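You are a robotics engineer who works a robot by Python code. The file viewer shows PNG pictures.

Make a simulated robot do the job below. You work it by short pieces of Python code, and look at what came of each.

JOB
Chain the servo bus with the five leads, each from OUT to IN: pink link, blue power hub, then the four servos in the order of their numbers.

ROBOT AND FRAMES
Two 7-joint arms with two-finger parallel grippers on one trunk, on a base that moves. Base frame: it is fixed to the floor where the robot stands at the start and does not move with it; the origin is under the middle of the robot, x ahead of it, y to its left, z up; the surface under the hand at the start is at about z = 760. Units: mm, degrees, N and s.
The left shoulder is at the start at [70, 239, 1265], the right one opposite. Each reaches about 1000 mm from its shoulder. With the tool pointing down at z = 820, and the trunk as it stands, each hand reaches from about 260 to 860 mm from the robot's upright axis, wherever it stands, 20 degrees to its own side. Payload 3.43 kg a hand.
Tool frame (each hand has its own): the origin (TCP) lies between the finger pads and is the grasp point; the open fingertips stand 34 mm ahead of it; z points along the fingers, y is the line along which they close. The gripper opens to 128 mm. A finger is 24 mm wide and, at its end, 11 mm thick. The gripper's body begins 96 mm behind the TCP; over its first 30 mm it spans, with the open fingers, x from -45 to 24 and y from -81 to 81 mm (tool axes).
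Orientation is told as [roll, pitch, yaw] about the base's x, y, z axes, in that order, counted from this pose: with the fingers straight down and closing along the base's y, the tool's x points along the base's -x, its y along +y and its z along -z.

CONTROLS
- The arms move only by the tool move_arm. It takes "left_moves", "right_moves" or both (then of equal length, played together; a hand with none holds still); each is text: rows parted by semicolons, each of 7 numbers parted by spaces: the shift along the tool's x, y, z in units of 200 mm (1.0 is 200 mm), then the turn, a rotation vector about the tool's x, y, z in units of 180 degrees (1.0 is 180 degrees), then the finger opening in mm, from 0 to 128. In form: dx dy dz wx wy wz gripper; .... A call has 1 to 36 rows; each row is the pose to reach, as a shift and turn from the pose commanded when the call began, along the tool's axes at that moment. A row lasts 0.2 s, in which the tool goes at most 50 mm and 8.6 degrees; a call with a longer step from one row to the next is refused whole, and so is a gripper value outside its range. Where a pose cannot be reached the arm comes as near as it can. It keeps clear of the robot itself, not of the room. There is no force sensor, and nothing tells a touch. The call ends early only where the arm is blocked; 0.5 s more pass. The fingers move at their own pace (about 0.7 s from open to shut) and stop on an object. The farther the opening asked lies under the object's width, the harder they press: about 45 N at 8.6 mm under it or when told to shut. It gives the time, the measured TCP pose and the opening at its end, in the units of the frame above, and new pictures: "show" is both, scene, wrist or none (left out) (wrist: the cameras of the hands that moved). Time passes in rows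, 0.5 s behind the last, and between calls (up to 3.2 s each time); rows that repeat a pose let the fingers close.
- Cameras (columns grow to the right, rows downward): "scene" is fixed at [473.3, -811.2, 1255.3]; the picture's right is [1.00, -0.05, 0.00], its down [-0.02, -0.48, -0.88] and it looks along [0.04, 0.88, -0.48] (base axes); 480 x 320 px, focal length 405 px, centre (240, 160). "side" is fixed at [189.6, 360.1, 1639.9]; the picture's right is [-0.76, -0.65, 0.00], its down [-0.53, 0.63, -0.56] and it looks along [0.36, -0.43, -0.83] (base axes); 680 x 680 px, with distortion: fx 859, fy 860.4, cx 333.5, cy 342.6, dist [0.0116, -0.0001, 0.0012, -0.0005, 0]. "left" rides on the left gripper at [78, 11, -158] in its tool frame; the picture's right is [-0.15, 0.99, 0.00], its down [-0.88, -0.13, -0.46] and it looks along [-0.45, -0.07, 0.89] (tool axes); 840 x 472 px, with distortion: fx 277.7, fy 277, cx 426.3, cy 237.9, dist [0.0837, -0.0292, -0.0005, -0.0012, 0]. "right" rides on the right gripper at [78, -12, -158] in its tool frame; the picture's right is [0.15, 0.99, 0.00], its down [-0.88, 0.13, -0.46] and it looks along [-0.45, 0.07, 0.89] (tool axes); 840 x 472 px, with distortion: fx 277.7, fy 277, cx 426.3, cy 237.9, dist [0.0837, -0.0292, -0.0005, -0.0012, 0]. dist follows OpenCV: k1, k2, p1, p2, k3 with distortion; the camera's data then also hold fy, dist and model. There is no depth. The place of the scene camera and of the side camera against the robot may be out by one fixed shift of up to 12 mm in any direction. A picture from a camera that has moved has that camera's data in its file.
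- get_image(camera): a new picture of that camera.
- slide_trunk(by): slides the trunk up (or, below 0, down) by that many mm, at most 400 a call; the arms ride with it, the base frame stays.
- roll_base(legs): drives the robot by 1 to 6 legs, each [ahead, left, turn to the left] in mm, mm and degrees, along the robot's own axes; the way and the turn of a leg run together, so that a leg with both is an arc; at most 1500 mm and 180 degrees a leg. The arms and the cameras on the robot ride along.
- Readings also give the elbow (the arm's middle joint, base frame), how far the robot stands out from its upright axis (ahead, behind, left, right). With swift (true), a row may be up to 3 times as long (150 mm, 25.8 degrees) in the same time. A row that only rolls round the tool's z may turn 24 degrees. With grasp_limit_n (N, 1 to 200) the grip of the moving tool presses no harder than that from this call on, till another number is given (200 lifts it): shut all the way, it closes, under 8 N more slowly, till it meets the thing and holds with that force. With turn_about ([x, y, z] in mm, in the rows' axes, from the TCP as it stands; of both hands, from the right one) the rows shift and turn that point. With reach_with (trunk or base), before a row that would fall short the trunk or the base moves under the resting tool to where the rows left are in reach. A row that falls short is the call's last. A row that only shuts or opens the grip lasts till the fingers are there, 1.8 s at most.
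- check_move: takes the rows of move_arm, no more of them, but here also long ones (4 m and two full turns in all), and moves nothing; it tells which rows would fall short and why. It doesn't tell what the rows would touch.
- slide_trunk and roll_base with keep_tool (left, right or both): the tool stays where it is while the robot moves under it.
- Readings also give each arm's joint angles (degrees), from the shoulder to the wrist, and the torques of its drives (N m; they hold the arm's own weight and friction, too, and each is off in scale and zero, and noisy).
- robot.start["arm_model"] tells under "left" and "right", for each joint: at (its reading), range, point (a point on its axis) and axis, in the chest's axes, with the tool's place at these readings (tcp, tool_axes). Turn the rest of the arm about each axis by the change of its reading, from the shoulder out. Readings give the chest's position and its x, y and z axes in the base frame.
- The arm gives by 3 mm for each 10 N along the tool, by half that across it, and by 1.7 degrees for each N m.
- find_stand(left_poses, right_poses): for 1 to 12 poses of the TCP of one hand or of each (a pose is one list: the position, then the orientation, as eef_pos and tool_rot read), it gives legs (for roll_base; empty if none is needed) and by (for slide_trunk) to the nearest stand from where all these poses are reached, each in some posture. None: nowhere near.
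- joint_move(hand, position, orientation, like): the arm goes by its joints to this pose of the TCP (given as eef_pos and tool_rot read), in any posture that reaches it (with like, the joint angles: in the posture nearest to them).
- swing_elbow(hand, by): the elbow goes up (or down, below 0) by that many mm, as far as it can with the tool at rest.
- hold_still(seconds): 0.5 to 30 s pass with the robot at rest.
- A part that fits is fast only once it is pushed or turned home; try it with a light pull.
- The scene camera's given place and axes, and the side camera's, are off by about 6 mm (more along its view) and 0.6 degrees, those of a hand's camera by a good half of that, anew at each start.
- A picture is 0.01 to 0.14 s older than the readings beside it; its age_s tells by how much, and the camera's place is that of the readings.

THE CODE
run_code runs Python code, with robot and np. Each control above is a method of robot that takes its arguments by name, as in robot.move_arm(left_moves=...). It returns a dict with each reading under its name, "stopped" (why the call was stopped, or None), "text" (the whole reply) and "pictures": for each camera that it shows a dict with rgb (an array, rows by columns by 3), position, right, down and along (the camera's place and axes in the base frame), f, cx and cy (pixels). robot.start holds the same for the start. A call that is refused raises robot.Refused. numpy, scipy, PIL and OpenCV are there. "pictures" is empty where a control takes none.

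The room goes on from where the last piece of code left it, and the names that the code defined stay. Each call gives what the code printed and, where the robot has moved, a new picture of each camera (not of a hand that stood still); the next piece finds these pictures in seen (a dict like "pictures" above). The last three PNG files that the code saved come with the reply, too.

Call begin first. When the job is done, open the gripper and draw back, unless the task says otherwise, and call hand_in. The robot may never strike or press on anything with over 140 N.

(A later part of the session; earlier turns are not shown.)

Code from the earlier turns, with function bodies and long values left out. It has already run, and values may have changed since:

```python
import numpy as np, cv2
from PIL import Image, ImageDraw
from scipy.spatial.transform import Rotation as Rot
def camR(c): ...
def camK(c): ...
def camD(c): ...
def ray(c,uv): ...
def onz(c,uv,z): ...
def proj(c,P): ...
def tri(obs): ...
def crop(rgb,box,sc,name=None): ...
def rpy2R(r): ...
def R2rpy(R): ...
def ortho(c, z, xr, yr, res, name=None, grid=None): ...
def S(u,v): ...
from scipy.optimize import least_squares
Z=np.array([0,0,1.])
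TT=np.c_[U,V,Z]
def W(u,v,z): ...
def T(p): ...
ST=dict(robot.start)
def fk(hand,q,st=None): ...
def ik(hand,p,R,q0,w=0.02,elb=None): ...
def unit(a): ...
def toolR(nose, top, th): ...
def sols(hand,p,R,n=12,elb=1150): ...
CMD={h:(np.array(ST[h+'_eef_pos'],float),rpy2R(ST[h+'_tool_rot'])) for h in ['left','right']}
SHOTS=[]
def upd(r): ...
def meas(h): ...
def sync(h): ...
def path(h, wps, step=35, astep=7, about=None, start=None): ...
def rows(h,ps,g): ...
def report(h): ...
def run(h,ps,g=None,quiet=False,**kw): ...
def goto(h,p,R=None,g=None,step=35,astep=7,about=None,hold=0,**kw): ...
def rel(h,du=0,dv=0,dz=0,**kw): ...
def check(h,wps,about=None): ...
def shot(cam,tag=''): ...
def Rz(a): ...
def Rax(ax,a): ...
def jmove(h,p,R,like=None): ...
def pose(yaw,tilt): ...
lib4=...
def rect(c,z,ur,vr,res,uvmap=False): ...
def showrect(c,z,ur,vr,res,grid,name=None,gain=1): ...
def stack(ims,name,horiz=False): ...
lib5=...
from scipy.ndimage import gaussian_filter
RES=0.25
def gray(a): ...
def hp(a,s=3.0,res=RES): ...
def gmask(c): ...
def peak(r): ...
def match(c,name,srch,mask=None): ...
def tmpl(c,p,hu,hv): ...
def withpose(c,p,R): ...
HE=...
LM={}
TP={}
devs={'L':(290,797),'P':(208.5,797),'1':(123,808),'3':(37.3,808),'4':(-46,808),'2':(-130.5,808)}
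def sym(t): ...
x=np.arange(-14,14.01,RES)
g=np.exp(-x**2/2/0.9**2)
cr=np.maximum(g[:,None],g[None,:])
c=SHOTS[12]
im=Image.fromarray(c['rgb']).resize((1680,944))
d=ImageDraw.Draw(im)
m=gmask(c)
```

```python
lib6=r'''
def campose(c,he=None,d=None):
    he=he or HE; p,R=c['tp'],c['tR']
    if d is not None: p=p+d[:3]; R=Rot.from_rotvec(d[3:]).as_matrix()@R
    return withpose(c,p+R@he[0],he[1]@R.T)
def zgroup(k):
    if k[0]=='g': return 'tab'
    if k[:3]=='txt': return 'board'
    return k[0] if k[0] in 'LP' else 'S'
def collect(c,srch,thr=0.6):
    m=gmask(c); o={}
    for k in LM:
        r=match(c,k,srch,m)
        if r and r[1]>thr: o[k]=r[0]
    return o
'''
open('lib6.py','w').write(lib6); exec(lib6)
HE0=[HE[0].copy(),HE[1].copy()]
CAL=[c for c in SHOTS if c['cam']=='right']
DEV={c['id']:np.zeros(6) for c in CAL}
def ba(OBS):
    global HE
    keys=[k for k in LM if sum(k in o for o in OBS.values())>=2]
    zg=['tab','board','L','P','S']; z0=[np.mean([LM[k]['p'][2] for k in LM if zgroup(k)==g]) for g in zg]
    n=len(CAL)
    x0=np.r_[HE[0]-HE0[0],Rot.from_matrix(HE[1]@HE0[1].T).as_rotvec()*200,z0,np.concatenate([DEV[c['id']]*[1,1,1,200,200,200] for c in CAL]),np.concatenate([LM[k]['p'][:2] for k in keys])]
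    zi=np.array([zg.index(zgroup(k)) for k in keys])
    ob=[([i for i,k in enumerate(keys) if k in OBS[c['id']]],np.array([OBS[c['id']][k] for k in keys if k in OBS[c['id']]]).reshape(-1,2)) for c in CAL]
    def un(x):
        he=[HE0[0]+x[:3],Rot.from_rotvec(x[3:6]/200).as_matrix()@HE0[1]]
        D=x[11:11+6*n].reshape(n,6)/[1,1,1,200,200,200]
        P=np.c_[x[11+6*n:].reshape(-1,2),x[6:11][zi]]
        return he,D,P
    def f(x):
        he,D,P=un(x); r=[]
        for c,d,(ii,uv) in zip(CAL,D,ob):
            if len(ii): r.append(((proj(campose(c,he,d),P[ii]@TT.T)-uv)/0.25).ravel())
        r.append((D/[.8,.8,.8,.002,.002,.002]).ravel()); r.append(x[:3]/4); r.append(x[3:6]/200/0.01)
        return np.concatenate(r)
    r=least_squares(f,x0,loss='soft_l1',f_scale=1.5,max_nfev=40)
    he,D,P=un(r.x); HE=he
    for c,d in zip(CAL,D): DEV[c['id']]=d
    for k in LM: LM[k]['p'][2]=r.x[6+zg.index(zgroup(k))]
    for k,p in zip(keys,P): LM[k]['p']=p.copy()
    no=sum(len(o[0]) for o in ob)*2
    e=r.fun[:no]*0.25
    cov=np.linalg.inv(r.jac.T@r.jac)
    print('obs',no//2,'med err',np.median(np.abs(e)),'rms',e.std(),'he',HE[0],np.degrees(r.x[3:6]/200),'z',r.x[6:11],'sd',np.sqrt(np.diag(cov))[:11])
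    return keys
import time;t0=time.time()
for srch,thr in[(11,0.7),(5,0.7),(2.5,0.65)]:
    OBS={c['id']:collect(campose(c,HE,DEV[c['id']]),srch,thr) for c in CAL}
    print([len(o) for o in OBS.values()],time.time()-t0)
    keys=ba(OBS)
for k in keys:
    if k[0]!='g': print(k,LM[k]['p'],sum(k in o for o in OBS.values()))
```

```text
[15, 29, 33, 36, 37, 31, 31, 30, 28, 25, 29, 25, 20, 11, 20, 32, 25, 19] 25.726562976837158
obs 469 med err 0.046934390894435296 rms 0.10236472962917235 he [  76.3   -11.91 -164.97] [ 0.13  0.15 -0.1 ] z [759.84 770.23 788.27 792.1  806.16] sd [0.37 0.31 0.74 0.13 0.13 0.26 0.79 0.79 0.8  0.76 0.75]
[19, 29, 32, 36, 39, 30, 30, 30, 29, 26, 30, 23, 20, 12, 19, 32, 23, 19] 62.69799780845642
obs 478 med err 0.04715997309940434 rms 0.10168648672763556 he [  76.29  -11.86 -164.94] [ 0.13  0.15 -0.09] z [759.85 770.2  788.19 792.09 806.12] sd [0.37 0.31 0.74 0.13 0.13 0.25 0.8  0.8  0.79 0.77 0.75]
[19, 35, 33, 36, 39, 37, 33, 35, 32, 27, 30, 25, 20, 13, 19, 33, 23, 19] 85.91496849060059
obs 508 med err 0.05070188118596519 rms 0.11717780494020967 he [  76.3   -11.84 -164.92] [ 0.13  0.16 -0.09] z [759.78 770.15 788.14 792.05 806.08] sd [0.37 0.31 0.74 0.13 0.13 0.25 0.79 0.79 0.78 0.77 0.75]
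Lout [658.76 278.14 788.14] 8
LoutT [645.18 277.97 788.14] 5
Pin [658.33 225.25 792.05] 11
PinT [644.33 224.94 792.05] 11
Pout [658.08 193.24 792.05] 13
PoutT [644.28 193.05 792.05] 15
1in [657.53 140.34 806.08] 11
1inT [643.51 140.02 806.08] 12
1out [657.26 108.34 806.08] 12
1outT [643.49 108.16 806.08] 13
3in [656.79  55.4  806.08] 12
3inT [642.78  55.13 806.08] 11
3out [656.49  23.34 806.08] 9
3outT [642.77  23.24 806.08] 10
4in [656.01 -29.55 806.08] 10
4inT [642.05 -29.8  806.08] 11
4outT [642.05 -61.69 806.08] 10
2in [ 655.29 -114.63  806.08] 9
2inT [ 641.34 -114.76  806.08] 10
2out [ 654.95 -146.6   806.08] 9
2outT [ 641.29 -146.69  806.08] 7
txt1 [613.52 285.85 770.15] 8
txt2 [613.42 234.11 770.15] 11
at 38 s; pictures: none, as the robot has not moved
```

```python
oldTT=TT.copy()
ANG=np.radians(-14.714)
U=np.array([np.cos(ANG),np.sin(ANG),0]);V=np.array([-np.sin(ANG),np.cos(ANG),0]);TT=np.c_[U,V,Z]
for k in LM: LM[k]['p']=T(oldTT@LM[k]['p'])
for k in list(LM):
    if k not in keys: del LM[k]
def cal(c): return campose(c,HE,DEV.get(c['id']))
# averaged templates
sizes={'sockL':(6,8),'sockP':(6,8),'sockS':(6,8),'in':(5.5,7),'out':(5.5,9.5),'txt1':(4,14),'txt2':(4,14)}
vis=[]
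for t,(hu,hv) in sizes.items():
    acc=[]
    for c in CAL[2:]:
        cc=cal(c)
        for k in OBS[c['id']]:
            if k in LM and LM[k]['t']==t and np.linalg.norm(cc['position']-W(*LM[k]['p']))<320:
                a=tmpl(cc,LM[k]['p'],hu,hv); acc.append((a-a.mean())/a.std())
    a=np.mean(acc,0).astype(np.float32); print(t,len(acc))
    vis.append(Image.fromarray(np.clip(128+a*45,0,255).astype(np.uint8)).resize((a.shape[1]*4,a.shape[0]*4),Image.BICUBIC).convert('RGB'))
    TP[t]=sym(a) if t[:4]=='sock' else a
stack(vis[:5],'a.png',True)
for k in LM:
    if k[0]!='g' and k[-1]!='T': print(k,LM[k]['p'])
for c in CAL: print(c['id'],T(DEV[c['id']][:3]),T(np.degrees(DEV[c['id']][3:])),(oldTT.T@(c['tp']+DEV[c['id']][:3])).round(1))
ims=[showrect(cal(SHOTS[i]),770,(550,590),(150,200),0.1,5) for i in (13,12,14)]
ims2=[showrect(cal(SHOTS[i]),770,(550,590),(150,200),0.1,5) for i in (15,16,17)]
stack([stack(ims,'b.png',True),stack(ims2,'b.png',True)],'b.png')
```

```text
sockL 4
sockP 15
sockS 47
in 34
out 37
txt1 3
txt2 7
Lout [656.24 284.04 788.14]
Pin [656.28 231.15 792.05]
Pout [656.32 199.14 792.05]
1in [656.25 146.23 806.08]
1out [656.26 114.24 806.08]
3in [656.27  61.29 806.08]
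3out [656.25  29.23 806.08]
4in [656.25 -23.66 806.08]
2in [ 656.29 -108.75  806.08]
2out [ 656.24 -140.71  806.08]
txt1 [610.93 291.34 770.15]
txt2 [611.3  239.6  770.15]
0 [-0.34  0.48  0.15] [-0.11 -0.03  0.08] [539.8  60.7 901.8]
1 [-1.15 -0.11  0.18] [0.09 0.09 0.07] [ 559.8   60.2 1019.3]
2 [-0.29  0.05  0.96] [-0.02 -0.04 -0.06] [640.3  60.  873.4]
3 [ 0.09 -0.52  0.07] [-0.03 -0.03  0.01] [640.3 151.  871.7]
4 [0.65 0.39 0.1 ] [ 0.01 -0.04 -0.  ] [638.8 241.2 870.8]
5 [-0.42 -0.16 -0.06] [0.02 0.01 0.  ] [608.8 240.6 864.3]
6 [0.55 0.54 0.31] [ 0.05 -0.    0.05] [613.7 130.3 866.3]
7 [ 0.29 -0.03 -0.39] [0.05 0.06 0.06] [615.5  17.5 867.4]
8 [ 0.87  0.1  -0.52] [-0.03  0.08 -0.04] [614.4 -81.1 866.7]
9 [-0.36  0.52 -0.59] [-0.15 -0.02 -0.06] [640.3 -99.9 873.9]
10 [-0.06 -0.08  0.31] [-0.03  0.01 -0.01] [641.2 -29.2 874.9]
11 [ 0.07 -0.42 -0.49] [0.01 0.01 0.13] [600.9  60.2 889. ]
12 [-0.66  0.59 -0.43] [ 0.07 -0.    0.02] [581.2 160.6 871.3]
13 [ 0.26 -1.1   0.06] [-0.02 -0.01 -0.04] [559.5 189.3 850.3]
14 [0.92 0.24 0.57] [-0.02  0.01 -0.04] [560.3 150.7 879.6]
15 [-0.23  0.02  0.64] [-0.06 -0.02 -0.15] [580.4 129.8 899.8]
16 [-0.03 -0.21 -0.21] [ 0.06 -0.16 -0.15] [560.4 129.5 888.9]
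17 [ 0.03 -0.4  -0.53] [0.06 0.03 0.11] [560.7  99.4 879.6]
at 38 s; pictures: a.png, b.png
```

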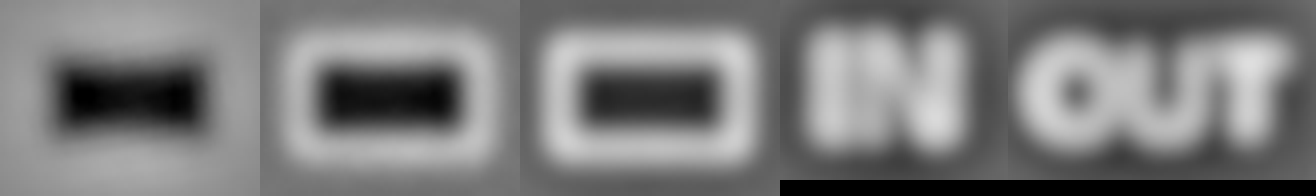

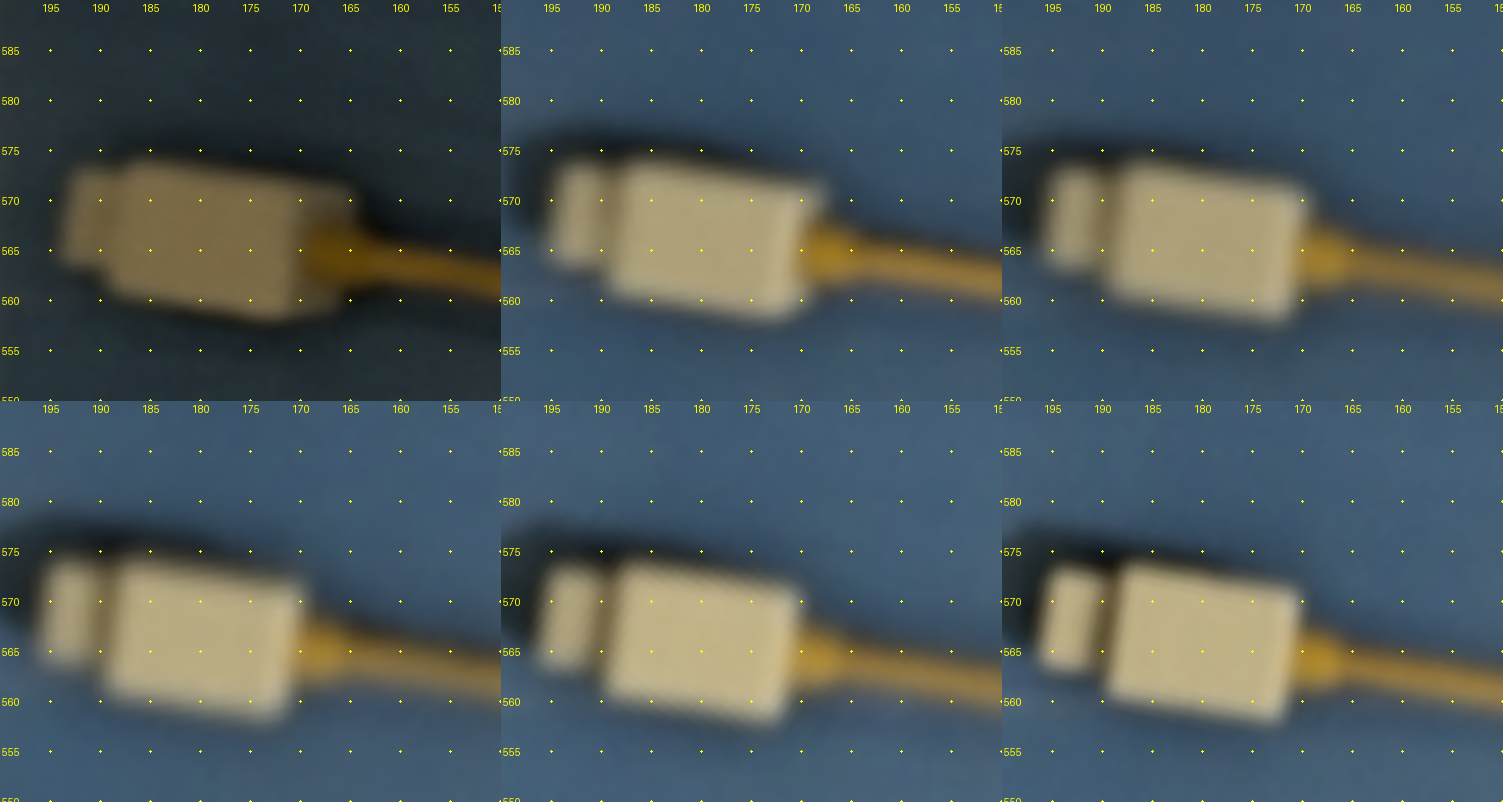

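```python
def pose(yaw,tilt): return Rz(yaw)@toolR(-Z,-U,tilt)
Ri=toolR(-Z,-U,76)
for v,z in [(284,788),(146,806),(29,806),(-141,806)]:
    p=W(656,v,z+13)-Ri[:,2]*34
    print('socket',v)
    for elb in [950,1000,1050,1100,1150,1200]:
        q,e=ik('right',p,Ri,np.array([60,20,-100,100,0,-90,-60.]),w=0.001,elb=elb)
        print('   ',q.round(),round(e,1),T(fk('right',q)[2][3]).round())
```

```text
socket 284
    [ 41. -10. -84.  62. -36. -86. -80.] 0.0 [366. -42. 950.]
    [  52.  -11. -103.   62.  -17.  -93.  -68.] 0.0 [ 410.  -26. 1000.]
    [  61.  -14. -120.   62.    1.  -94.  -56.] 0.0 [ 431.    2. 1050.]
    [  69.  -21. -138.   62.   20.  -92.  -44.] 0.0 [ 431.   42. 1100.]
    [  71.  -23. -143.   62.   26.  -90.  -40.] 0.2 [ 427.   56. 1114.]
    [  71.  -23. -143.   62.   26.  -90.  -40.] 0.4 [ 427.   56. 1115.]
socket 146
    [ 43.  10. -90.  91. -32. -96. -81.] 0.0 [ 420. -185.  950.]
    [  53.    9. -105.   91.  -20. -102.  -69.] 0.0 [ 463. -164. 1000.]
    [  62.    6. -118.   91.   -8. -105.  -57.] 0.0 [ 491. -132. 1050.]
    [  70.    0. -131.   91.    6. -105.  -44.] 0.0 [ 505.  -90. 1100.]
    [  78.   -8. -144.   91.   20. -102.  -31.] 0.0 [ 501.  -34. 1150.]
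    [  80.  -10. -147.   91.   23. -101.  -27.] 0.1 [ 497.  -19. 1161.]
socket 29
    [ 38.  26. -87. 105. -36. -94. -82.] 0.0 [ 407. -302.  950.]
    [  50.   25. -104.  105.  -26. -101.  -70.] 0.0 [ 460. -282. 1000.]
    [  61.   21. -119.  105.  -16. -106.  -58.] 0.0 [ 499. -246. 1050.]
    [  70.   14. -133.  105.   -4. -108.  -44.] 0.0 [ 525. -196. 1100.]
    [  78.    5. -147.  105.   10. -108.  -27.] 0.0 [ 533. -127. 1150.]
    [  78.    5. -147.  105.   10. -107.  -27.] 0.2 [ 533. -126. 1151.]
socket -141
    [ 14.  44. -60. 116. -44. -74. -87.] 0.0 [ 292. -457.  950.]
    [ 32.  48. -84. 116. -39. -84. -75.] 0.0 [ 364. -457. 1000.]
    [  50.   46. -108.  116.  -33.  -94.  -63.] 0.0 [ 429. -434. 1050.]
    [  65.   40. -131.  116.  -25. -101.  -49.] 0.0 [ 486. -385. 1100.]
    [  75.   31. -147.  116.  -15. -106.  -34.] 0.0 [ 524. -322. 1139.]
    [  75.   31. -147.  116.  -15. -106.  -34.] 0.2 [ 525. -322. 1139.]
at 38 s; pictures: none, as the robot has not moved
```

```python
lib7=r'''
DIM=dict(bl=17.,bw=13.,bt=10.,nl=7.,nw=10.,nt=5.)
# plug frame: origin at centre of shoulder; columns: a (nose), w, b (top)
def plugR(a,b):
    a=unit(a); b=unit(np.array(b)-a*(a@np.array(b))); return np.c_[a,np.cross(b,a),b]
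def box(lo,hi):
    F=[]
    for ax in range(3):
        o=[i for i in range(3) if i!=ax]
        for sg,val in((-1,lo[ax]),(1,hi[ax])):
            P=np.zeros((4,3)); P[:,ax]=val
            P[:,o[0]]=[lo[o[0]],hi[o[0]],hi[o[0]],lo[o[0]]]; P[:,o[1]]=[lo[o[1]],lo[o[1]],hi[o[1]],hi[o[1]]]
            n=np.zeros(3); n[ax]=sg; F.append((P,n))
    return F
def plugfaces(D=None):
    D=D or DIM
    return box((-D['bl'],-D['bw']/2,-D['bt']/2),(0,D['bw']/2,D['bt']/2)),box((0,-D['nw']/2,-D['nt']/2),(D['nl'],D['nw']/2,D['nt']/2))
def softpoly(uv,X,Y,ss):
    a=np.sum(uv[:,0]*np.roll(uv[:,1],-1)-uv[:,1]*np.roll(uv[:,0],-1))
    if abs(a)<1e-6: return np.zeros(X.shape,np.float32)
    if a<0: uv=uv[::-1]
    m=np.ones(X.shape,np.float32)
    for i in range(len(uv)):
        p=uv[i];e=uv[(i+1)%len(uv)]-p; l=np.hypot(*e)
        if l<1e-6: continue
        m*=np.clip(((Y-p[1])*e[0]-(X-p[0])*e[1])/l*ss+0.5,0,1)
    return m
def layers(c,p,R,D,X,Y,ss):
    body,nose=plugfaces(D); cam=R.T@(c['position']-p)
    order=[nose,body] if cam[0]<0 else [body,nose]
    out=[]
    for F in order:
        ms=[softpoly(proj(c,P@R.T+p),X,Y,ss) if n@(cam-P[0])>0 else np.zeros(X.shape,np.float32) for P,n in F]
        cov=np.clip(sum(ms),0,1); out=[m*(1-cov) for m in out]+ms
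    return out
def chan(rgb):
    a=rgb.astype(np.float32); return np.stack([a[...,0]-0.6*a[...,2],0.25*a[...,1]],-1)
def fingerpolys(c):
    out=[]; w=c['w']
    for sg in(-1,1):
        pts=np.array([(x,sg*(w/2+y),z) for x in(-12,12) for y in(0,11) for z in(34,0)])
        uv=proj(c,(pts-HE[0])@HE[1].T@camR(c)+c['position'])
        out.append(cv2.convexHull(uv.astype(np.float32))[:,0].astype(float))
    return out
class View:
    def __init__(s,c,p,R,margin=4,ss=3,sig=None,maskf=None,cabr=3.4):
        s.c=c;s.ss=ss; s.sig=sig or (1.0 if c.get('cam')=='right' else 0.75)
        b,n=plugfaces(); uv=proj(c,np.vstack([P for P,_ in b+n])@R.T+p)
        x0,y0=np.floor(uv.min(0)-margin-3).astype(int); x1,y1=np.ceil(uv.max(0)+margin+4).astype(int)
        x0=max(x0,0);y0=max(y0,0);x1=min(x1,c['rgb'].shape[1]);y1=min(y1,c['rgb'].shape[0])
        s.box=(x0,y0,x1,y1)
        s.X,s.Y=np.meshgrid((x0-0.5+(np.arange((x1-x0)*ss)+0.5)/ss).astype(np.float32),(y0-0.5+(np.arange((y1-y0)*ss)+0.5)/ss).astype(np.float32))
        s.im=chan(c['rgb'][y0:y1,x0:x1]); s.sh=s.im.shape[:2]
        cov=s.down(sum(layers(c,p,R,None,s.X,s.Y,ss)),False)>0.3
        m=cv2.dilate(cov.astype(np.uint8),cv2.getStructuringElement(cv2.MORPH_ELLIPSE,(2*margin+1,2*margin+1)))>0
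        yy,xx=np.mgrid[y0:y1,x0:x1]
        for t in np.arange(0,14,1.):
            q=p+R[:,0]*(-DIM['bl']-t); cu=proj(c,q); rad=cabr*c['f']/((q-c['position'])@c['along'])+1.2
            if t<2 and (R.T@(c['position']-p))[0]>-DIM['bl']: continue
            m&=np.hypot(xx-cu[0],yy-cu[1])>rad
        if maskf is not None: m&=maskf(xx,yy)
        s.m=m; s.xx=(xx-xx.mean())/10; s.yy=(yy-yy.mean())/10
    def down(s,a,blur=True):
        if blur: a=cv2.GaussianBlur(a,(0,0),s.sig*s.ss)
        return cv2.resize(a,(s.sh[1],s.sh[0]),interpolation=cv2.INTER_AREA)
    def res(s,p,R,D=None,full=False):
        Ls=[s.down(l) for l in layers(s.c,p,R,D,s.X,s.Y,s.ss) if l.any()]
        cov=sum(Ls); bg=1-cov
        B=np.stack(Ls+[cov,bg,bg*s.xx,bg*s.yy],-1); A=B[s.m]
        lam=np.r_[[0.05]*len(Ls),1e-6,1e-6,1e-3,1e-3]
        co=np.linalg.solve(A.T@A+np.diag(lam),A.T@s.im[s.m])
        if full: return B@co
        return ((A@co-s.im[s.m])/max(20,co[len(Ls),0]-co[len(Ls)+1,0])*30).ravel()
def drawplug(c,p,R,sc=10,half=28,gain=1.,D=None,extra=()):
    cu=proj(c,p-R[:,0]*5); x0,y0=int(cu[0]-half),int(cu[1]-half)
    im=crop(np.clip(c['rgb']*float(gain),0,255).astype(np.uint8),(x0,y0,x0+2*half,y0+2*half),sc); d=ImageDraw.Draw(im); cam=R.T@(c['position']-p)
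    for F,col in zip(plugfaces(D),('red','lime')):
        for P,n in F:
            if n@(cam-P[0])>0:
                uv=(proj(c,P@R.T+p)-[x0,y0]+0.5)*sc; d.line([tuple(q) for q in np.vstack([uv,uv[:1]])],fill=col)
    for P in extra:
        uv=(proj(c,np.array(P))-[x0,y0]+0.5)*sc; d.line([tuple(q) for q in np.vstack([uv,uv[:1]])],fill='cyan')
    return im
def fitplug(cs,p,R,prior=(50,50,50,30,30,30),it=2,margin=4,verbose=True,**kw):
    # prior: sd of shift along a,w,b (mm) and of turn about a,w,b (deg)
    p0,R0_=np.array(p,float),R.copy(); x=np.zeros(6); pr=np.array(prior,float)
    def un(x): return p0+R0_@x[:3],R0_@Rot.from_rotvec(np.radians(x[3:])).as_matrix()
    for k in range(it):
        Vs=[View(c,*un(x),margin=margin+(3 if k==0 and it>1 else 0),**kw) for c in cs]
        f=lambda x:np.concatenate([v.res(*un(x)) for v in Vs]+[x/pr*3])
        def jac(x):
            f0=f(x); return np.stack([(f(x+e*h)-f0)/h for e,h in zip(np.eye(6),[.03]*3+[.15]*3)],1)
        r=least_squares(f,x,jac=jac,loss='soft_l1',f_scale=2,max_nfev=20); x=r.x
    p,R=un(x)
    if verbose: print('plug',T(p),'a',T(R[:,0]).round(3),'b',T(R[:,2]).round(3),'x',x,'rms %.2f'%r.fun.std(),'sd',3*np.sqrt(np.diag(np.linalg.inv(r.jac.T@r.jac))))
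    return p,R
'''
open('lib7.py','w').write(lib7); exec(lib7)
p=W(567.3,188.3,765); R=plugR(W(0.16,1,0),Z)
cs=[cal(SHOTS[i]) for i in (13,12,14,15,16,17,11,6)]
t0=time.time()
p,R=fitplug(cs,p,R)
print(time.time()-t0)
Vs=[View(c,p,R) for c in cs]
names=list(DIM)
def un(x): return p+R@x[:3],R@Rot.from_rotvec(np.radians(x[3:6])).as_matrix(),{k:DIM[k]+x[6+i] for i,k in enumerate(names)}
def f(x):
    for v in Vs: v.sig=1+x[12]
    return np.concatenate([v.res(*un(x)) for v in Vs])
def jac(x):
    f0=f(x); return np.stack([(f(x+e*0.05)-f0)/0.05 for e in np.eye(13)],1)
r=least_squares(f,np.zeros(13),jac=jac,loss='soft_l1',f_scale=2,max_nfev=20)
pp,RR,DD=un(r.x); print(T(pp),T(RR.T),DD,r.x[12],r.fun.std())
ims=[drawplug(c,pp,RR,7,25,D=DD) for c in cs]
stack([stack(ims[:4],'a.png',True),stack(ims[4:],'a.png',True)],'a.png')
```

```text
plug [566.7  189.17 763.48] a [0.15 0.99 0.01] b [ 0.   -0.01  1.  ] x [ 0.77  0.73 -1.52  0.15 -0.82  0.66] rms 1.28 sd [0.06 0.04 0.14 0.11 0.43 0.18]
9.101869821548462
[566.57 188.63 765.31] [[ 0.14  0.99  0.01]
 [-0.99  0.14 -0.  ]
 [-0.01 -0.01  1.  ]] {'bl': np.float64(17.380557052301228), 'bw': np.float64(12.221041793582991), 'bt': np.float64(8.149617139579698), 'nl': np.float64(8.02847416228455), 'nw': np.float64(8.337532227854718), 'nt': np.float64(2.0661586431245875)} 0.48000767690439106 0.7940863042016804
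at 38 s; pictures: a.png
```

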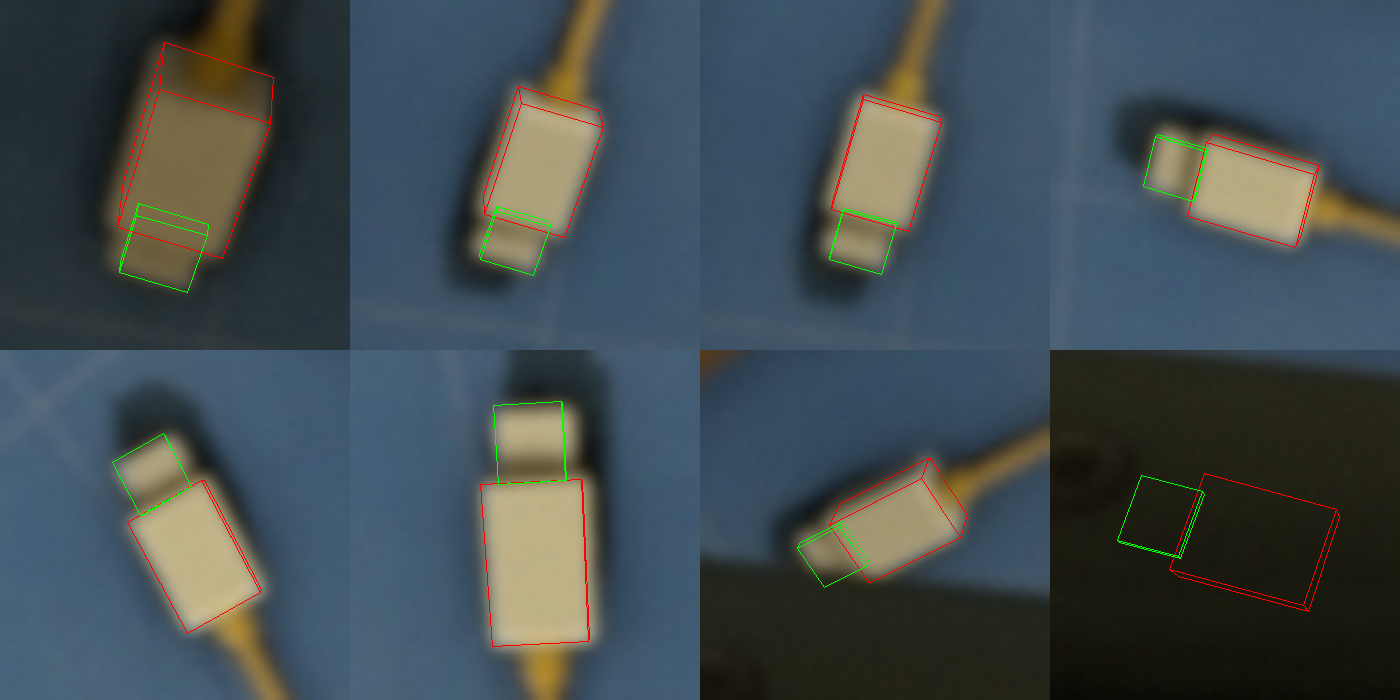

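```python
lib8=r'''
def chan(rgb):
    a=rgb.astype(np.float32); return (a@np.array([0.299,0.587,0.114],np.float32))[...,None]
def _res(s,p,R,D=None,full=False):
    Ls=[s.down(l) for l in layers(s.c,p,R,D,s.X,s.Y,s.ss) if l.any()]
    cov=sum(Ls); bg=1-cov
    if not hasattr(s,'bb'):
        ys,xs=np.nonzero(s.m); bb=[]; yy,xx=np.mgrid[0:s.sh[0],0:s.sh[1]]; st=7.
        for y in np.arange(ys.min(),ys.max()+st,st):
            for x in np.arange(xs.min(),xs.max()+st,st):
                bb.append(np.exp(-((xx-x)**2+(yy-y)**2)/2/(0.6*st)**2))
        s.bb=np.stack(bb,-1); s.bb/=s.bb.sum(-1,keepdims=True)
    B=np.concatenate([np.stack(Ls+[cov,bg,cov*s.xx,cov*s.yy],-1),s.bb*bg[...,None]],-1); A=B[s.m]
    lam=np.r_[[0.05]*len(Ls),1e-6,1e-6,1,1,[0.05]*s.bb.shape[-1]]
    co=np.linalg.solve(A.T@A+np.diag(lam),A.T@s.im[s.m])
    if full: return B@co
    if not hasattr(s,'sc'): s.sc=50/max(30,np.percentile(s.im[s.m],90)-np.percentile(s.im[s.m],10))
    return ((A@co-s.im[s.m])*s.sc).ravel()
View.res=_res
'''
open('lib8.py','w').write(lib8); exec(lib8)
cs=[cal(SHOTS[i]) for i in (13,12,14,15,16,17,1)]
p=W(566.3,188.3,765); R=plugR(W(0.16,1,0),Z)
p,R=fitplug(cs,p,R)
Vs=[View(c,p,R) for c in cs]
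r=least_squares(f,np.zeros(13),jac=jac,loss='soft_l1',f_scale=2,max_nfev=20)
pp,RR,DD=un(r.x); print(T(pp),T(RR.T),DD,r.x[12],r.fun.std())
ims=[drawplug(c,pp,RR,7,25,D=DD) for c in cs]
stack([stack(ims[:4],'a.png',True),stack(ims[4:],'a.png',True)],'a.png')
```

```text
plug [567.33 189.35 764.17] a [0.16 0.98 0.1 ] b [-0.06 -0.09  0.99] x [ 1.2  -0.86 -0.83 -2.61 -5.53 -0.46] rms 2.82 sd [0.05 0.03 0.11 0.33 0.32 0.16]
[567.44 189.91 765.92] [[ 0.16  0.96  0.22]
 [-0.98  0.17 -0.04]
 [-0.08 -0.21  0.98]] {'bl': np.float64(18.753776867333006), 'bw': np.float64(13.346810214107988), 'bt': np.float64(8.12603164428493), 'nl': np.float64(6.699447138696045), 'nw': np.float64(10.419795123134056), 'nt': np.float64(-2.7984322472474368)} 0.02020987825934725 2.0813663888076324
at 38 s; pictures: a.png
```

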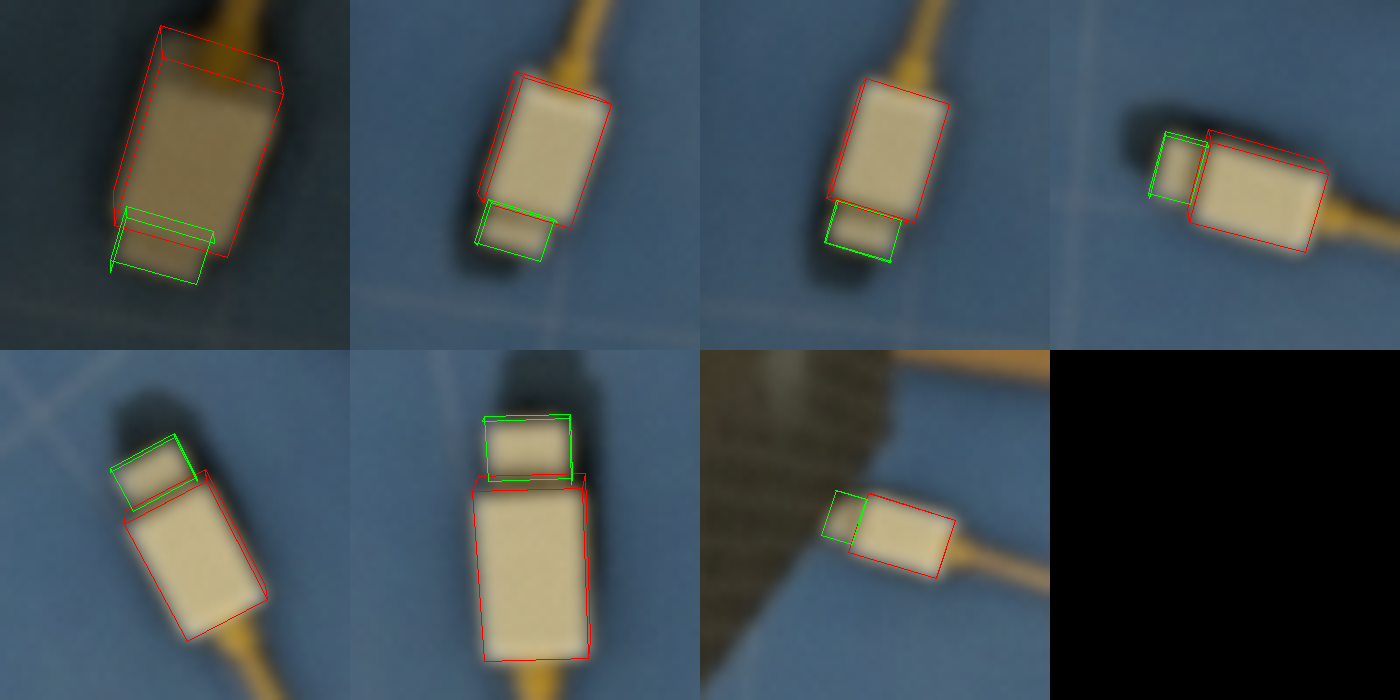

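```python
lib8=r'''
def chan(rgb):
    a=rgb.astype(np.float32); return (a@np.array([0.55,0.45,0.0],np.float32))[...,None]
def _res(s,p,R,D=None,full=False):
    Ls=[s.down(l) for l in layers(s.c,p,R,D,s.X,s.Y,s.ss) if l.any()]
    cov=sum(Ls); bg=1-cov
    if not hasattr(s,'bb'):
        ys,xs=np.nonzero(s.m); bb=[]; yy,xx=np.mgrid[0:s.sh[0],0:s.sh[1]]; st=6.
        for y in np.arange(ys.min(),ys.max()+st,st):
            for x in np.arange(xs.min(),xs.max()+st,st):
                bb.append(np.exp(-((xx-x)**2+(yy-y)**2)/2/(0.6*st)**2))
        s.bb=np.stack(bb,-1); s.bb/=s.bb.sum(-1,keepdims=True)
    B=np.concatenate([np.stack(Ls+[cov,bg,cov*s.xx,cov*s.yy],-1),s.bb*bg[...,None]],-1); A=B[s.m]
    lam=np.r_[[LAMF]*len(Ls),1e-6,1e-6,1,1,[0.1]*s.bb.shape[-1]]
    co=np.linalg.solve(A.T@A+np.diag(lam),A.T@s.im[s.m])
    if full: return B@co
    if not hasattr(s,'sc'): s.sc=50/max(30,np.percentile(s.im[s.m],90)-np.percentile(s.im[s.m],10))
    return ((A@co-s.im[s.m])*s.sc).ravel()
View.res=_res
LAMF=5.
def toolpts(c,pts): return (np.array(pts,float)-HE[0])@HE[1].T@camR(c)+c['position']
def fingerlines(c,w=None):
    w=c['w'] if w is None else w; out=[]
    for sg in(-1,1):
        out.append(toolpts(c,[(-12,sg*w/2,34),(12,sg*w/2,34),(12,sg*w/2,0),(-12,sg*w/2,0)]))
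        out.append(toolpts(c,[(12,sg*w/2,34),(12,sg*(w/2+11),34),(12,sg*(w/2+11),0),(12,sg*w/2,0)]))
    return out
def overlay(c,box_,sc,polys,gain=1.,col='cyan'):
    im=crop(np.clip(c['rgb']*float(gain),0,255).astype(np.uint8),box_,sc); d=ImageDraw.Draw(im)
    for P in polys:
        uv=(proj(c,np.array(P))-box_[:2]+0.5)*sc; d.line([tuple(q) for q in np.vstack([uv,uv[:1]])],fill=col)
    return im
'''
open('lib8.py','w').write(lib8); exec(lib8)
p=W(566.8,188.3,765); R=plugR(W(0.16,1,0),Z)
p,R=fitplug(cs,p,R,prior=(50,50,50,.01,.01,30))
Vs=[View(c,p,R) for c in cs]
free=[0,1,2,5,6,7,8,9,10,12]
def ex(y): x=np.zeros(13); x[free]=y; return x
def jac2(y):
    f0=f(ex(y)); return np.stack([(f(ex(y+e*0.05))-f0)/0.05 for e in np.eye(len(free))],1)
r=least_squares(lambda y:f(ex(y)),np.zeros(len(free)),jac=jac2,loss='soft_l1',f_scale=2,max_nfev=20)
pp,RR,DD=un(ex(r.x)); print(T(pp),T(RR.T),DD,r.x[-1],r.fun.std())
ims=[drawplug(c,pp,RR,7,25,D=DD) for c in cs]
stack([stack(ims[:4],'a.png',True),stack(ims[4:],'a.png',True)],'a.png')
c=cal(SHOTS[0]); c2=cal(SHOTS[17]); c3=cal(SHOTS[14])
stack([stack([overlay(cc,(290,170,360,240),9,fingerlines(cc),1.8),overlay(cc,(495,195,565,265),9,fingerlines(cc),1.8)],'b.png',True) for cc in (c,c2)],'b.png')
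```

```text
plug [567.15 188.36 765.25] a [0.16 0.99 0.  ] b [-0. -0.  1.] x [ 0.12 -0.33  0.25  0.   -0.    0.14] rms 3.13 sd [0.05 0.03 0.11 0.01 0.01 0.15]
[567.14 188.28 765.03] [[ 0.16  0.99  0.  ]
 [-0.99  0.16  0.  ]
 [-0.   -0.    1.  ]] {'bl': np.float64(17.447417380552235), 'bw': np.float64(13.04148052521744), 'bt': np.float64(8.922169952608499), 'nl': np.float64(7.898621999345096), 'nw': np.float64(9.785585231457405), 'nt': np.float64(5.0)} -0.056394320846794285 2.672761119434737
at 38 s; pictures: a.png, b.png
```

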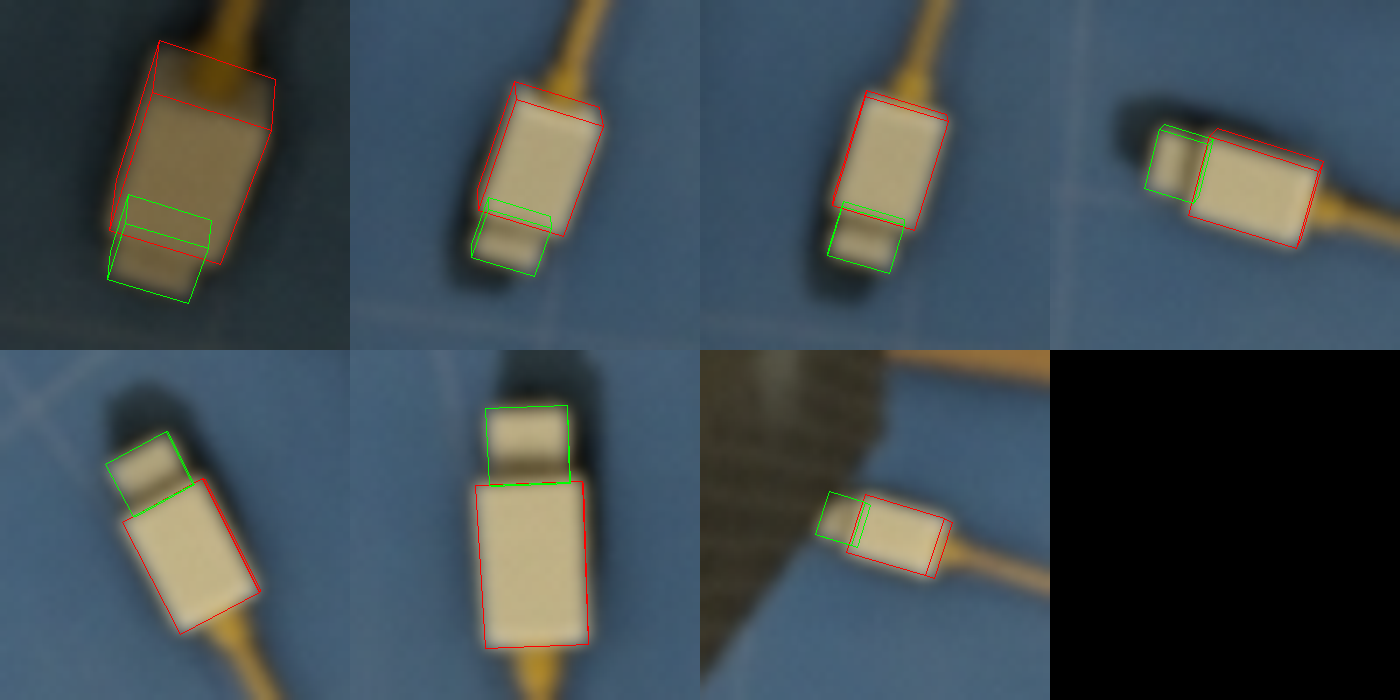

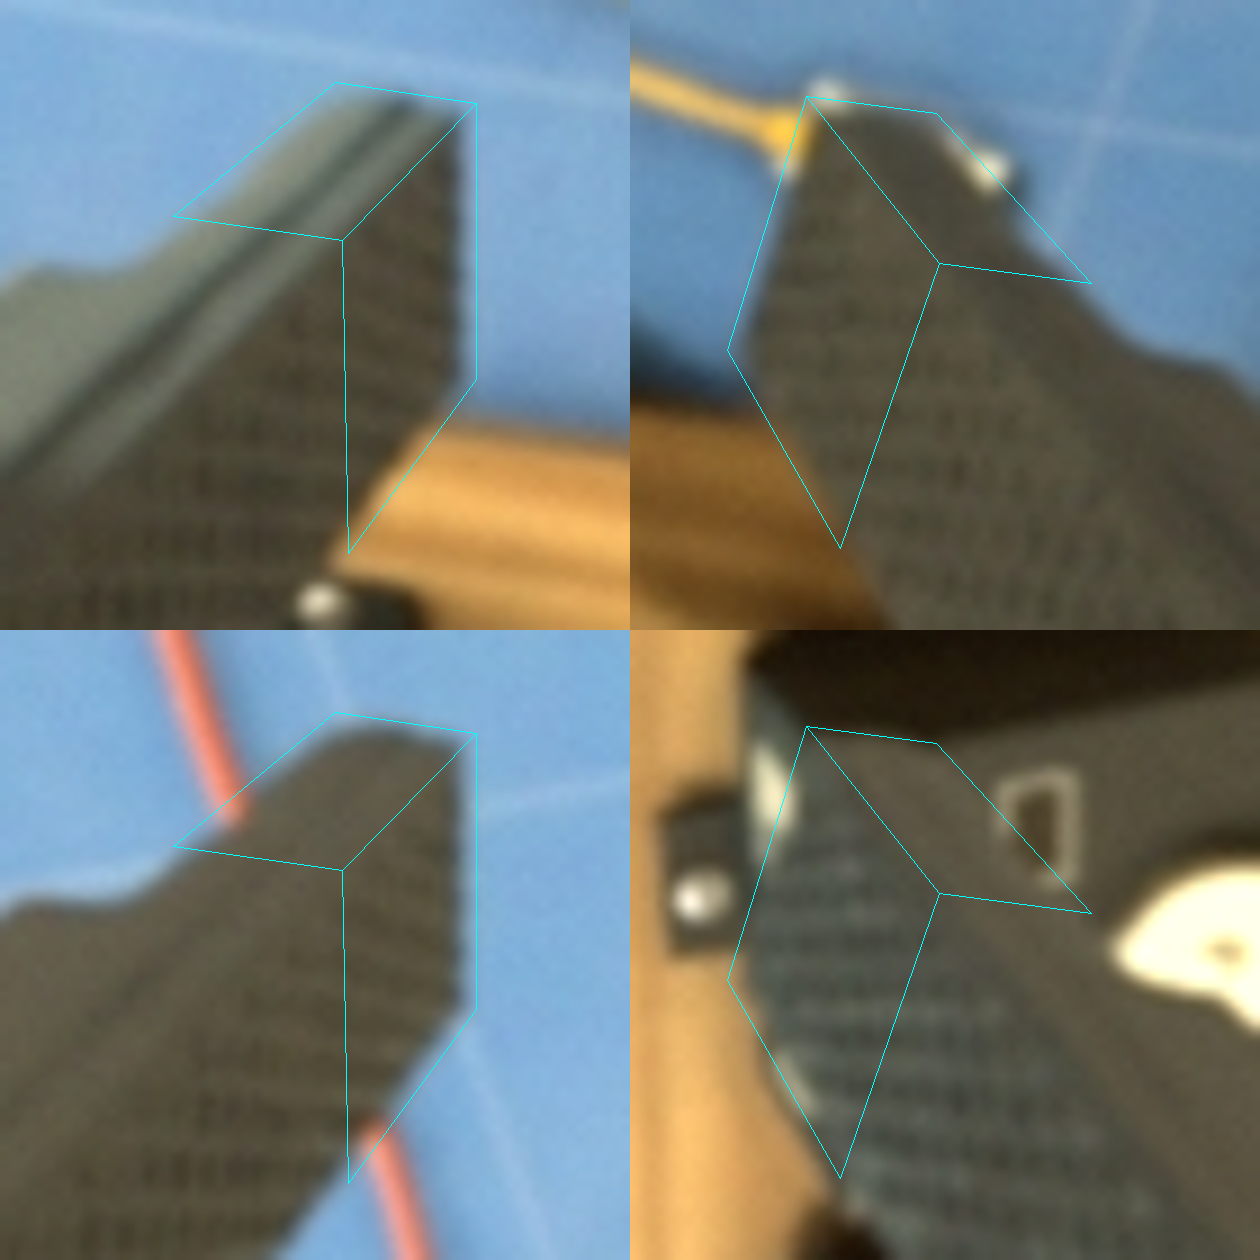

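```python
DIM.update(bl=17.4,bw=13.0,bt=9.4,nl=7.8,nw=9.8,nt=5.)
def grip(h,w,n=4,**kw):
    return run(h,[CMD[h]]*n,w,**kw)
goto('right',W(520,60,880),pose(0,10))
goto('right',W(500,20,850),pose(-60,0))
FS=[]
for w in (128,90,50,24):
    grip('right',w); FS.append(shot('right','fing'))
stack([overlay(cal(c),(300,170,560,260),4,fingerlines(cal(c)),1.5) for c in FS],'a.png')
```

```text
right uvz [520.8  59.6 878.9] err [ 0.8 -0.4 -1.1] rot [-0.    0.   -0.19] w 128.0 q [  80.   25. -103.  116.   64.  -82.  -70.] elb [ 547. -265. 1188.]
right uvz [501.3  19.1 850.5] err [ 1.3 -0.9  0.5] rot [-0.    0.    0.01] w 128.0 q [ 70.  32. -94. 116.  68. -85. -20.] elb [ 522. -313. 1132.]
right uvz [501.3  19.3 850.5] err [ 1.3 -0.7  0.5] rot [-0.    0.    0.01] w 128.0 q [ 70.  32. -94. 116.  68. -85. -20.] elb [ 522. -313. 1132.]
right uvz [501.4  19.3 850.7] err [ 1.4 -0.7  0.7] rot [0.04 0.14 0.01] w 89.7 q [ 70.  32. -94. 116.  68. -85. -20.] elb [ 522. -313. 1132.]
right uvz [501.4  19.3 850.8] err [ 1.4 -0.7  0.8] rot [-0.01  0.22  0.01] w 50.1 q [ 70.  32. -94. 116.  68. -85. -20.] elb [ 522. -313. 1132.]
right uvz [501.4  19.3 850.3] err [ 1.4 -0.7  0.3] rot [-0.01  0.22  0.01] w 24.0 q [ 70.  32. -94. 116.  68. -85. -20.] elb [ 522. -313. 1132.]
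at 48 s; pictures: scene, right, side, a.png
```

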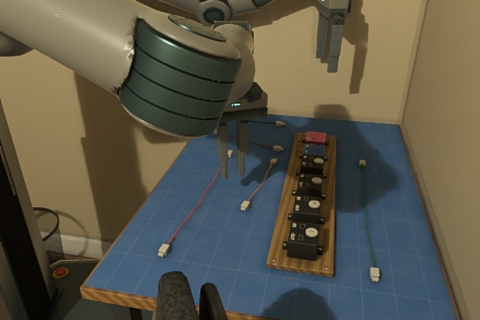

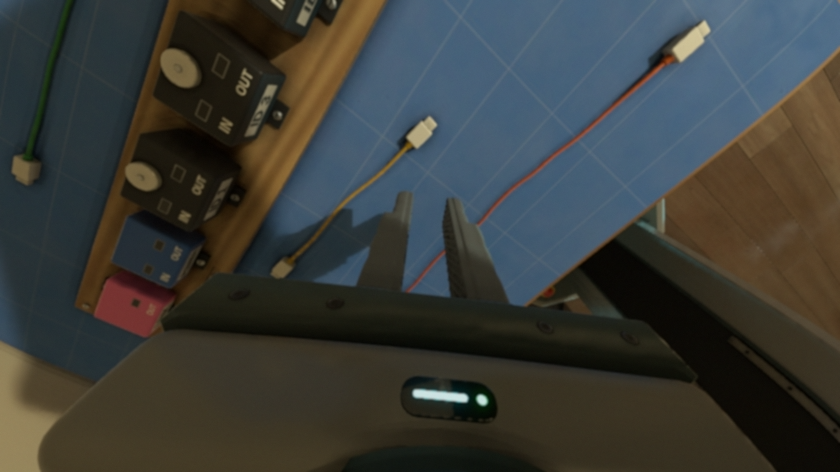

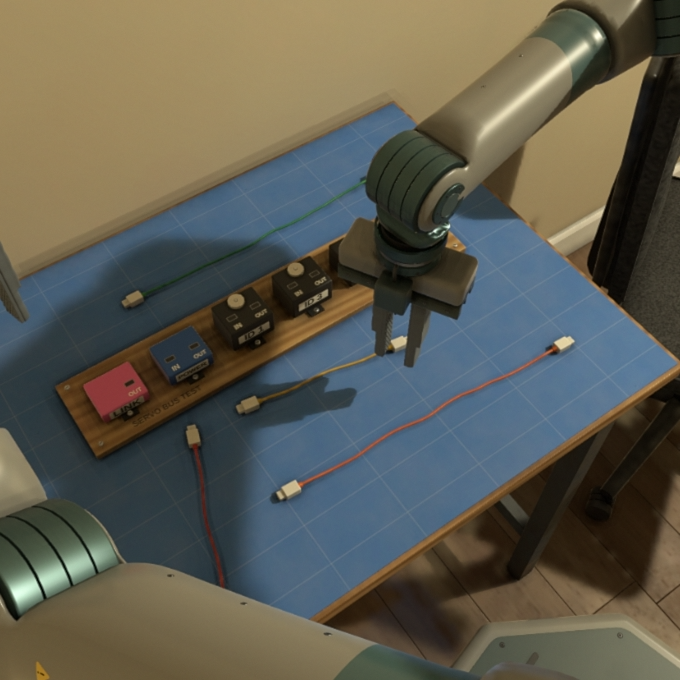

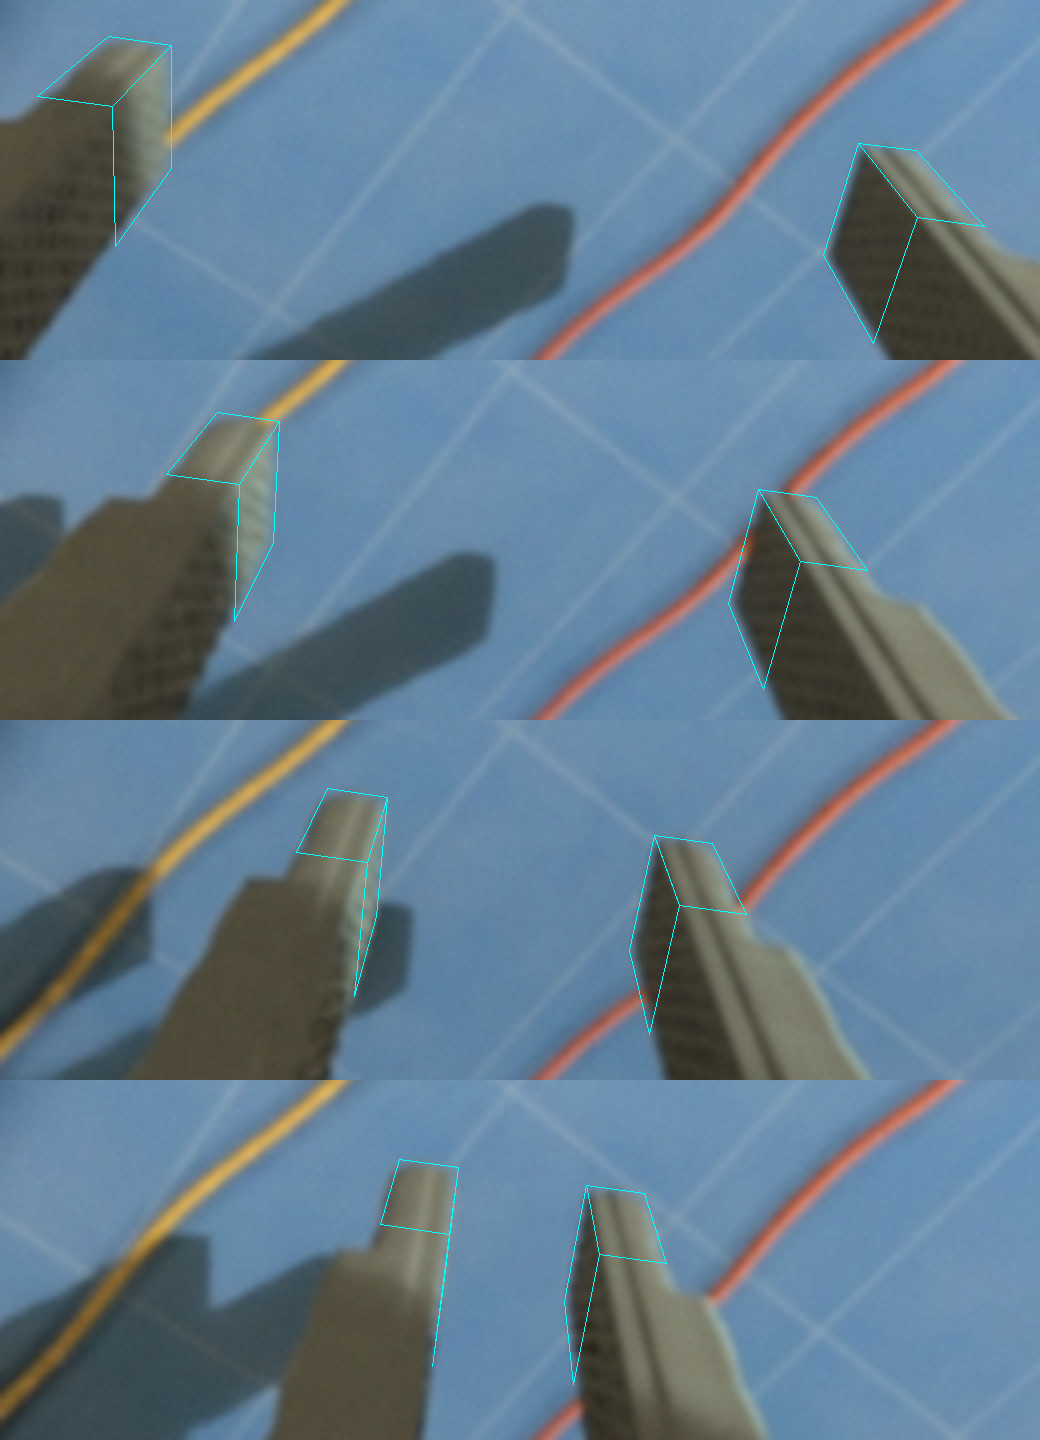

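```python
lib9=r'''
def loc(c,srch=3.5,thr=0.62,verbose=False):
    cc=campose(c,HE); m=gmask(cc); o={}
    for k,L in LM.items():
        P=W(*L['p']); uv=proj(cc,P); dd=np.linalg.norm(P-cc['position'])
        if dd>480 or (P-cc['position'])@cc['along']<0.45*dd or not(0<uv[0]<840 and 0<uv[1]<300): continue
        r=match(cc,k,srch,m)
        if r and r[1]>thr: o[k]=r[0]
    if not o: DEV[c['id']]=np.zeros(6); print('NO LANDMARKS'); c['n']=0; return campose(c,HE)
    ks=list(o); P=np.array([W(*LM[k]['p']) for k in ks]); uv=np.array([o[k] for k in ks])
    sd=np.array([.8,.8,.8,.0018,.0018,.0018])
    f=lambda x:np.r_[((proj(campose(c,HE,x*sd),P)-uv)/0.15).ravel(),x]
    r=least_squares(f,np.zeros(6),loss='soft_l1',f_scale=1.5); r=least_squares(f,r.x,loss='cauchy',f_scale=2.5)
    DEV[c['id']]=r.x*sd; c['n']=len(ks); c['obs']=o
    e=np.linalg.norm(r.fun[:-6].reshape(-1,2),axis=1)*0.15; c['e']=np.median(e)
    c['sd']=np.sqrt(np.diag(TT.T@np.linalg.inv(r.jac.T@r.jac)[:3,:3]@TT))*0.8
    if verbose: print({k:round(x,2) for k,x in zip(ks,e)})
    return campose(c,HE,DEV[c['id']])
def truepose(c):
    d=DEV[c['id']]; return c['tp']+d[:3],Rot.from_rotvec(d[3:]).as_matrix()@c['tR']
def look(tag='',pt=(0,0,34),quiet=False):
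    c=shot('right',tag); cc=loc(c); p,R=truepose(c); pc,Rc=CMD['right']; pt=np.array(pt,float)
    cc['vp'],cc['vR']=p,R; c['cmd']=CMD['right']; cc['cmd']=CMD['right']
    if not quiet: print('#%d n=%d e=%.2f'%(c['id'],c['n'],c.get('e',0)),'pt',T(p+R@pt),'vs cmd',T(p+R@pt-pc-Rc@pt),'rot',T(np.degrees(Rot.from_matrix(R@Rc.T).as_rotvec())),'sd',c.get('sd'))
    return cc
'''
open('lib9.py','w').write(lib9); exec(lib9)
Rp=pose(-90,-14); C1=np.array([12,0,34.])
goto('right',W(520,130,790)-Rp@C1,Rp,hold=1)
for z in (766,763,762,761,760,759,758,757.2):
    goto('right',W(520,130,z)-Rp@C1,Rp,hold=2,quiet=True); print(z,ST['right_joint torques'],end=' '); c=look(pt=C1)
    if T(c['vp']+c['vR']@C1)[2]-z>2.0: break
goto('right',W(520,130,790)-Rp@C1,Rp)
```

```text
right uvz [519.  133.8 824.5] err [-1.   0.4 -1.4] rot [-0.1   0.1   0.04] w 24.0 q [ 62.  24. -86. 104.  62. -75.   4.] elb [ 511. -260. 1078.]
766 [25.8, 1.03, 10.14, 4.71, 0.19, 0.87, 0.31] #22 n=11 e=0.10 pt [520.42 131.91 765.26] vs cmd [ 0.42  1.91 -0.74] rot [-0.05  0.28  0.2 ] sd [0.07 0.04 0.05]
763 [26.98, 1.02, 8.69, 3.76, 0.17, 0.89, 0.44] #23 n=11 e=0.11 pt [520.45 132.11 761.97] vs cmd [ 0.45  2.11 -1.03] rot [-0.06  0.25  0.18] sd [0.07 0.03 0.05]
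762 [27.22, 1.29, 9.61, 5.15, 0.27, 0.8, 0.39] #24 n=11 e=0.09 pt [520.45 131.4  762.  ] vs cmd [ 0.45  1.4  -0.  ] rot [-0.06  0.23  0.18] sd [0.07 0.03 0.05]
761 [27.16, -0.08, 10.21, 4.67, 0.24, 0.83, 0.36] #25 n=11 e=0.09 pt [520.45 131.55 761.02] vs cmd [0.45 1.55 0.02] rot [-0.06  0.23  0.17] sd [0.07 0.03 0.05]
760 [27.1, 2.09, 9.72, 4.7, 0.3, 0.69, 0.37] #26 n=11 e=0.10 pt [520.54 130.8  760.02] vs cmd [0.54 0.8  0.02] rot [-0.05  0.24  0.18] sd [0.07 0.03 0.04]
759 [24.85, 0.72, 8.8, 4.08, 0.12, 0.77, 0.49] #27 n=11 e=0.10 pt [520.61 130.77 759.74] vs cmd [0.61 0.77 0.74] rot [-0.05  0.12  0.16] sd [0.07 0.03 0.04]
758 [25.25, 1.39, 8.73, 3.94, 0.25, 0.82, 0.42] #28 n=11 e=0.09 pt [520.62 130.78 759.74] vs cmd [0.62 0.78 1.74] rot [-0.09  0.11  0.15] sd [0.07 0.03 0.04]
757.2 [24.81, 1.57, 8.1, 2.43, 0.12, 0.51, 0.25] #29 n=11 e=0.09 pt [520.66 130.77 759.73] vs cmd [0.66 0.77 2.53] rot [-0.09  0.11  0.16] sd [0.07 0.03 0.04]
right uvz [520.1 133.9 826.1] err [0.1 0.5 0.2] rot [-0.1   0.1   0.24] w 24.2 q [ 63.  24. -86. 104.  63. -75.   5.] elb [ 515. -262. 1081.]
at 56 s; pictures: scene, right, side
```

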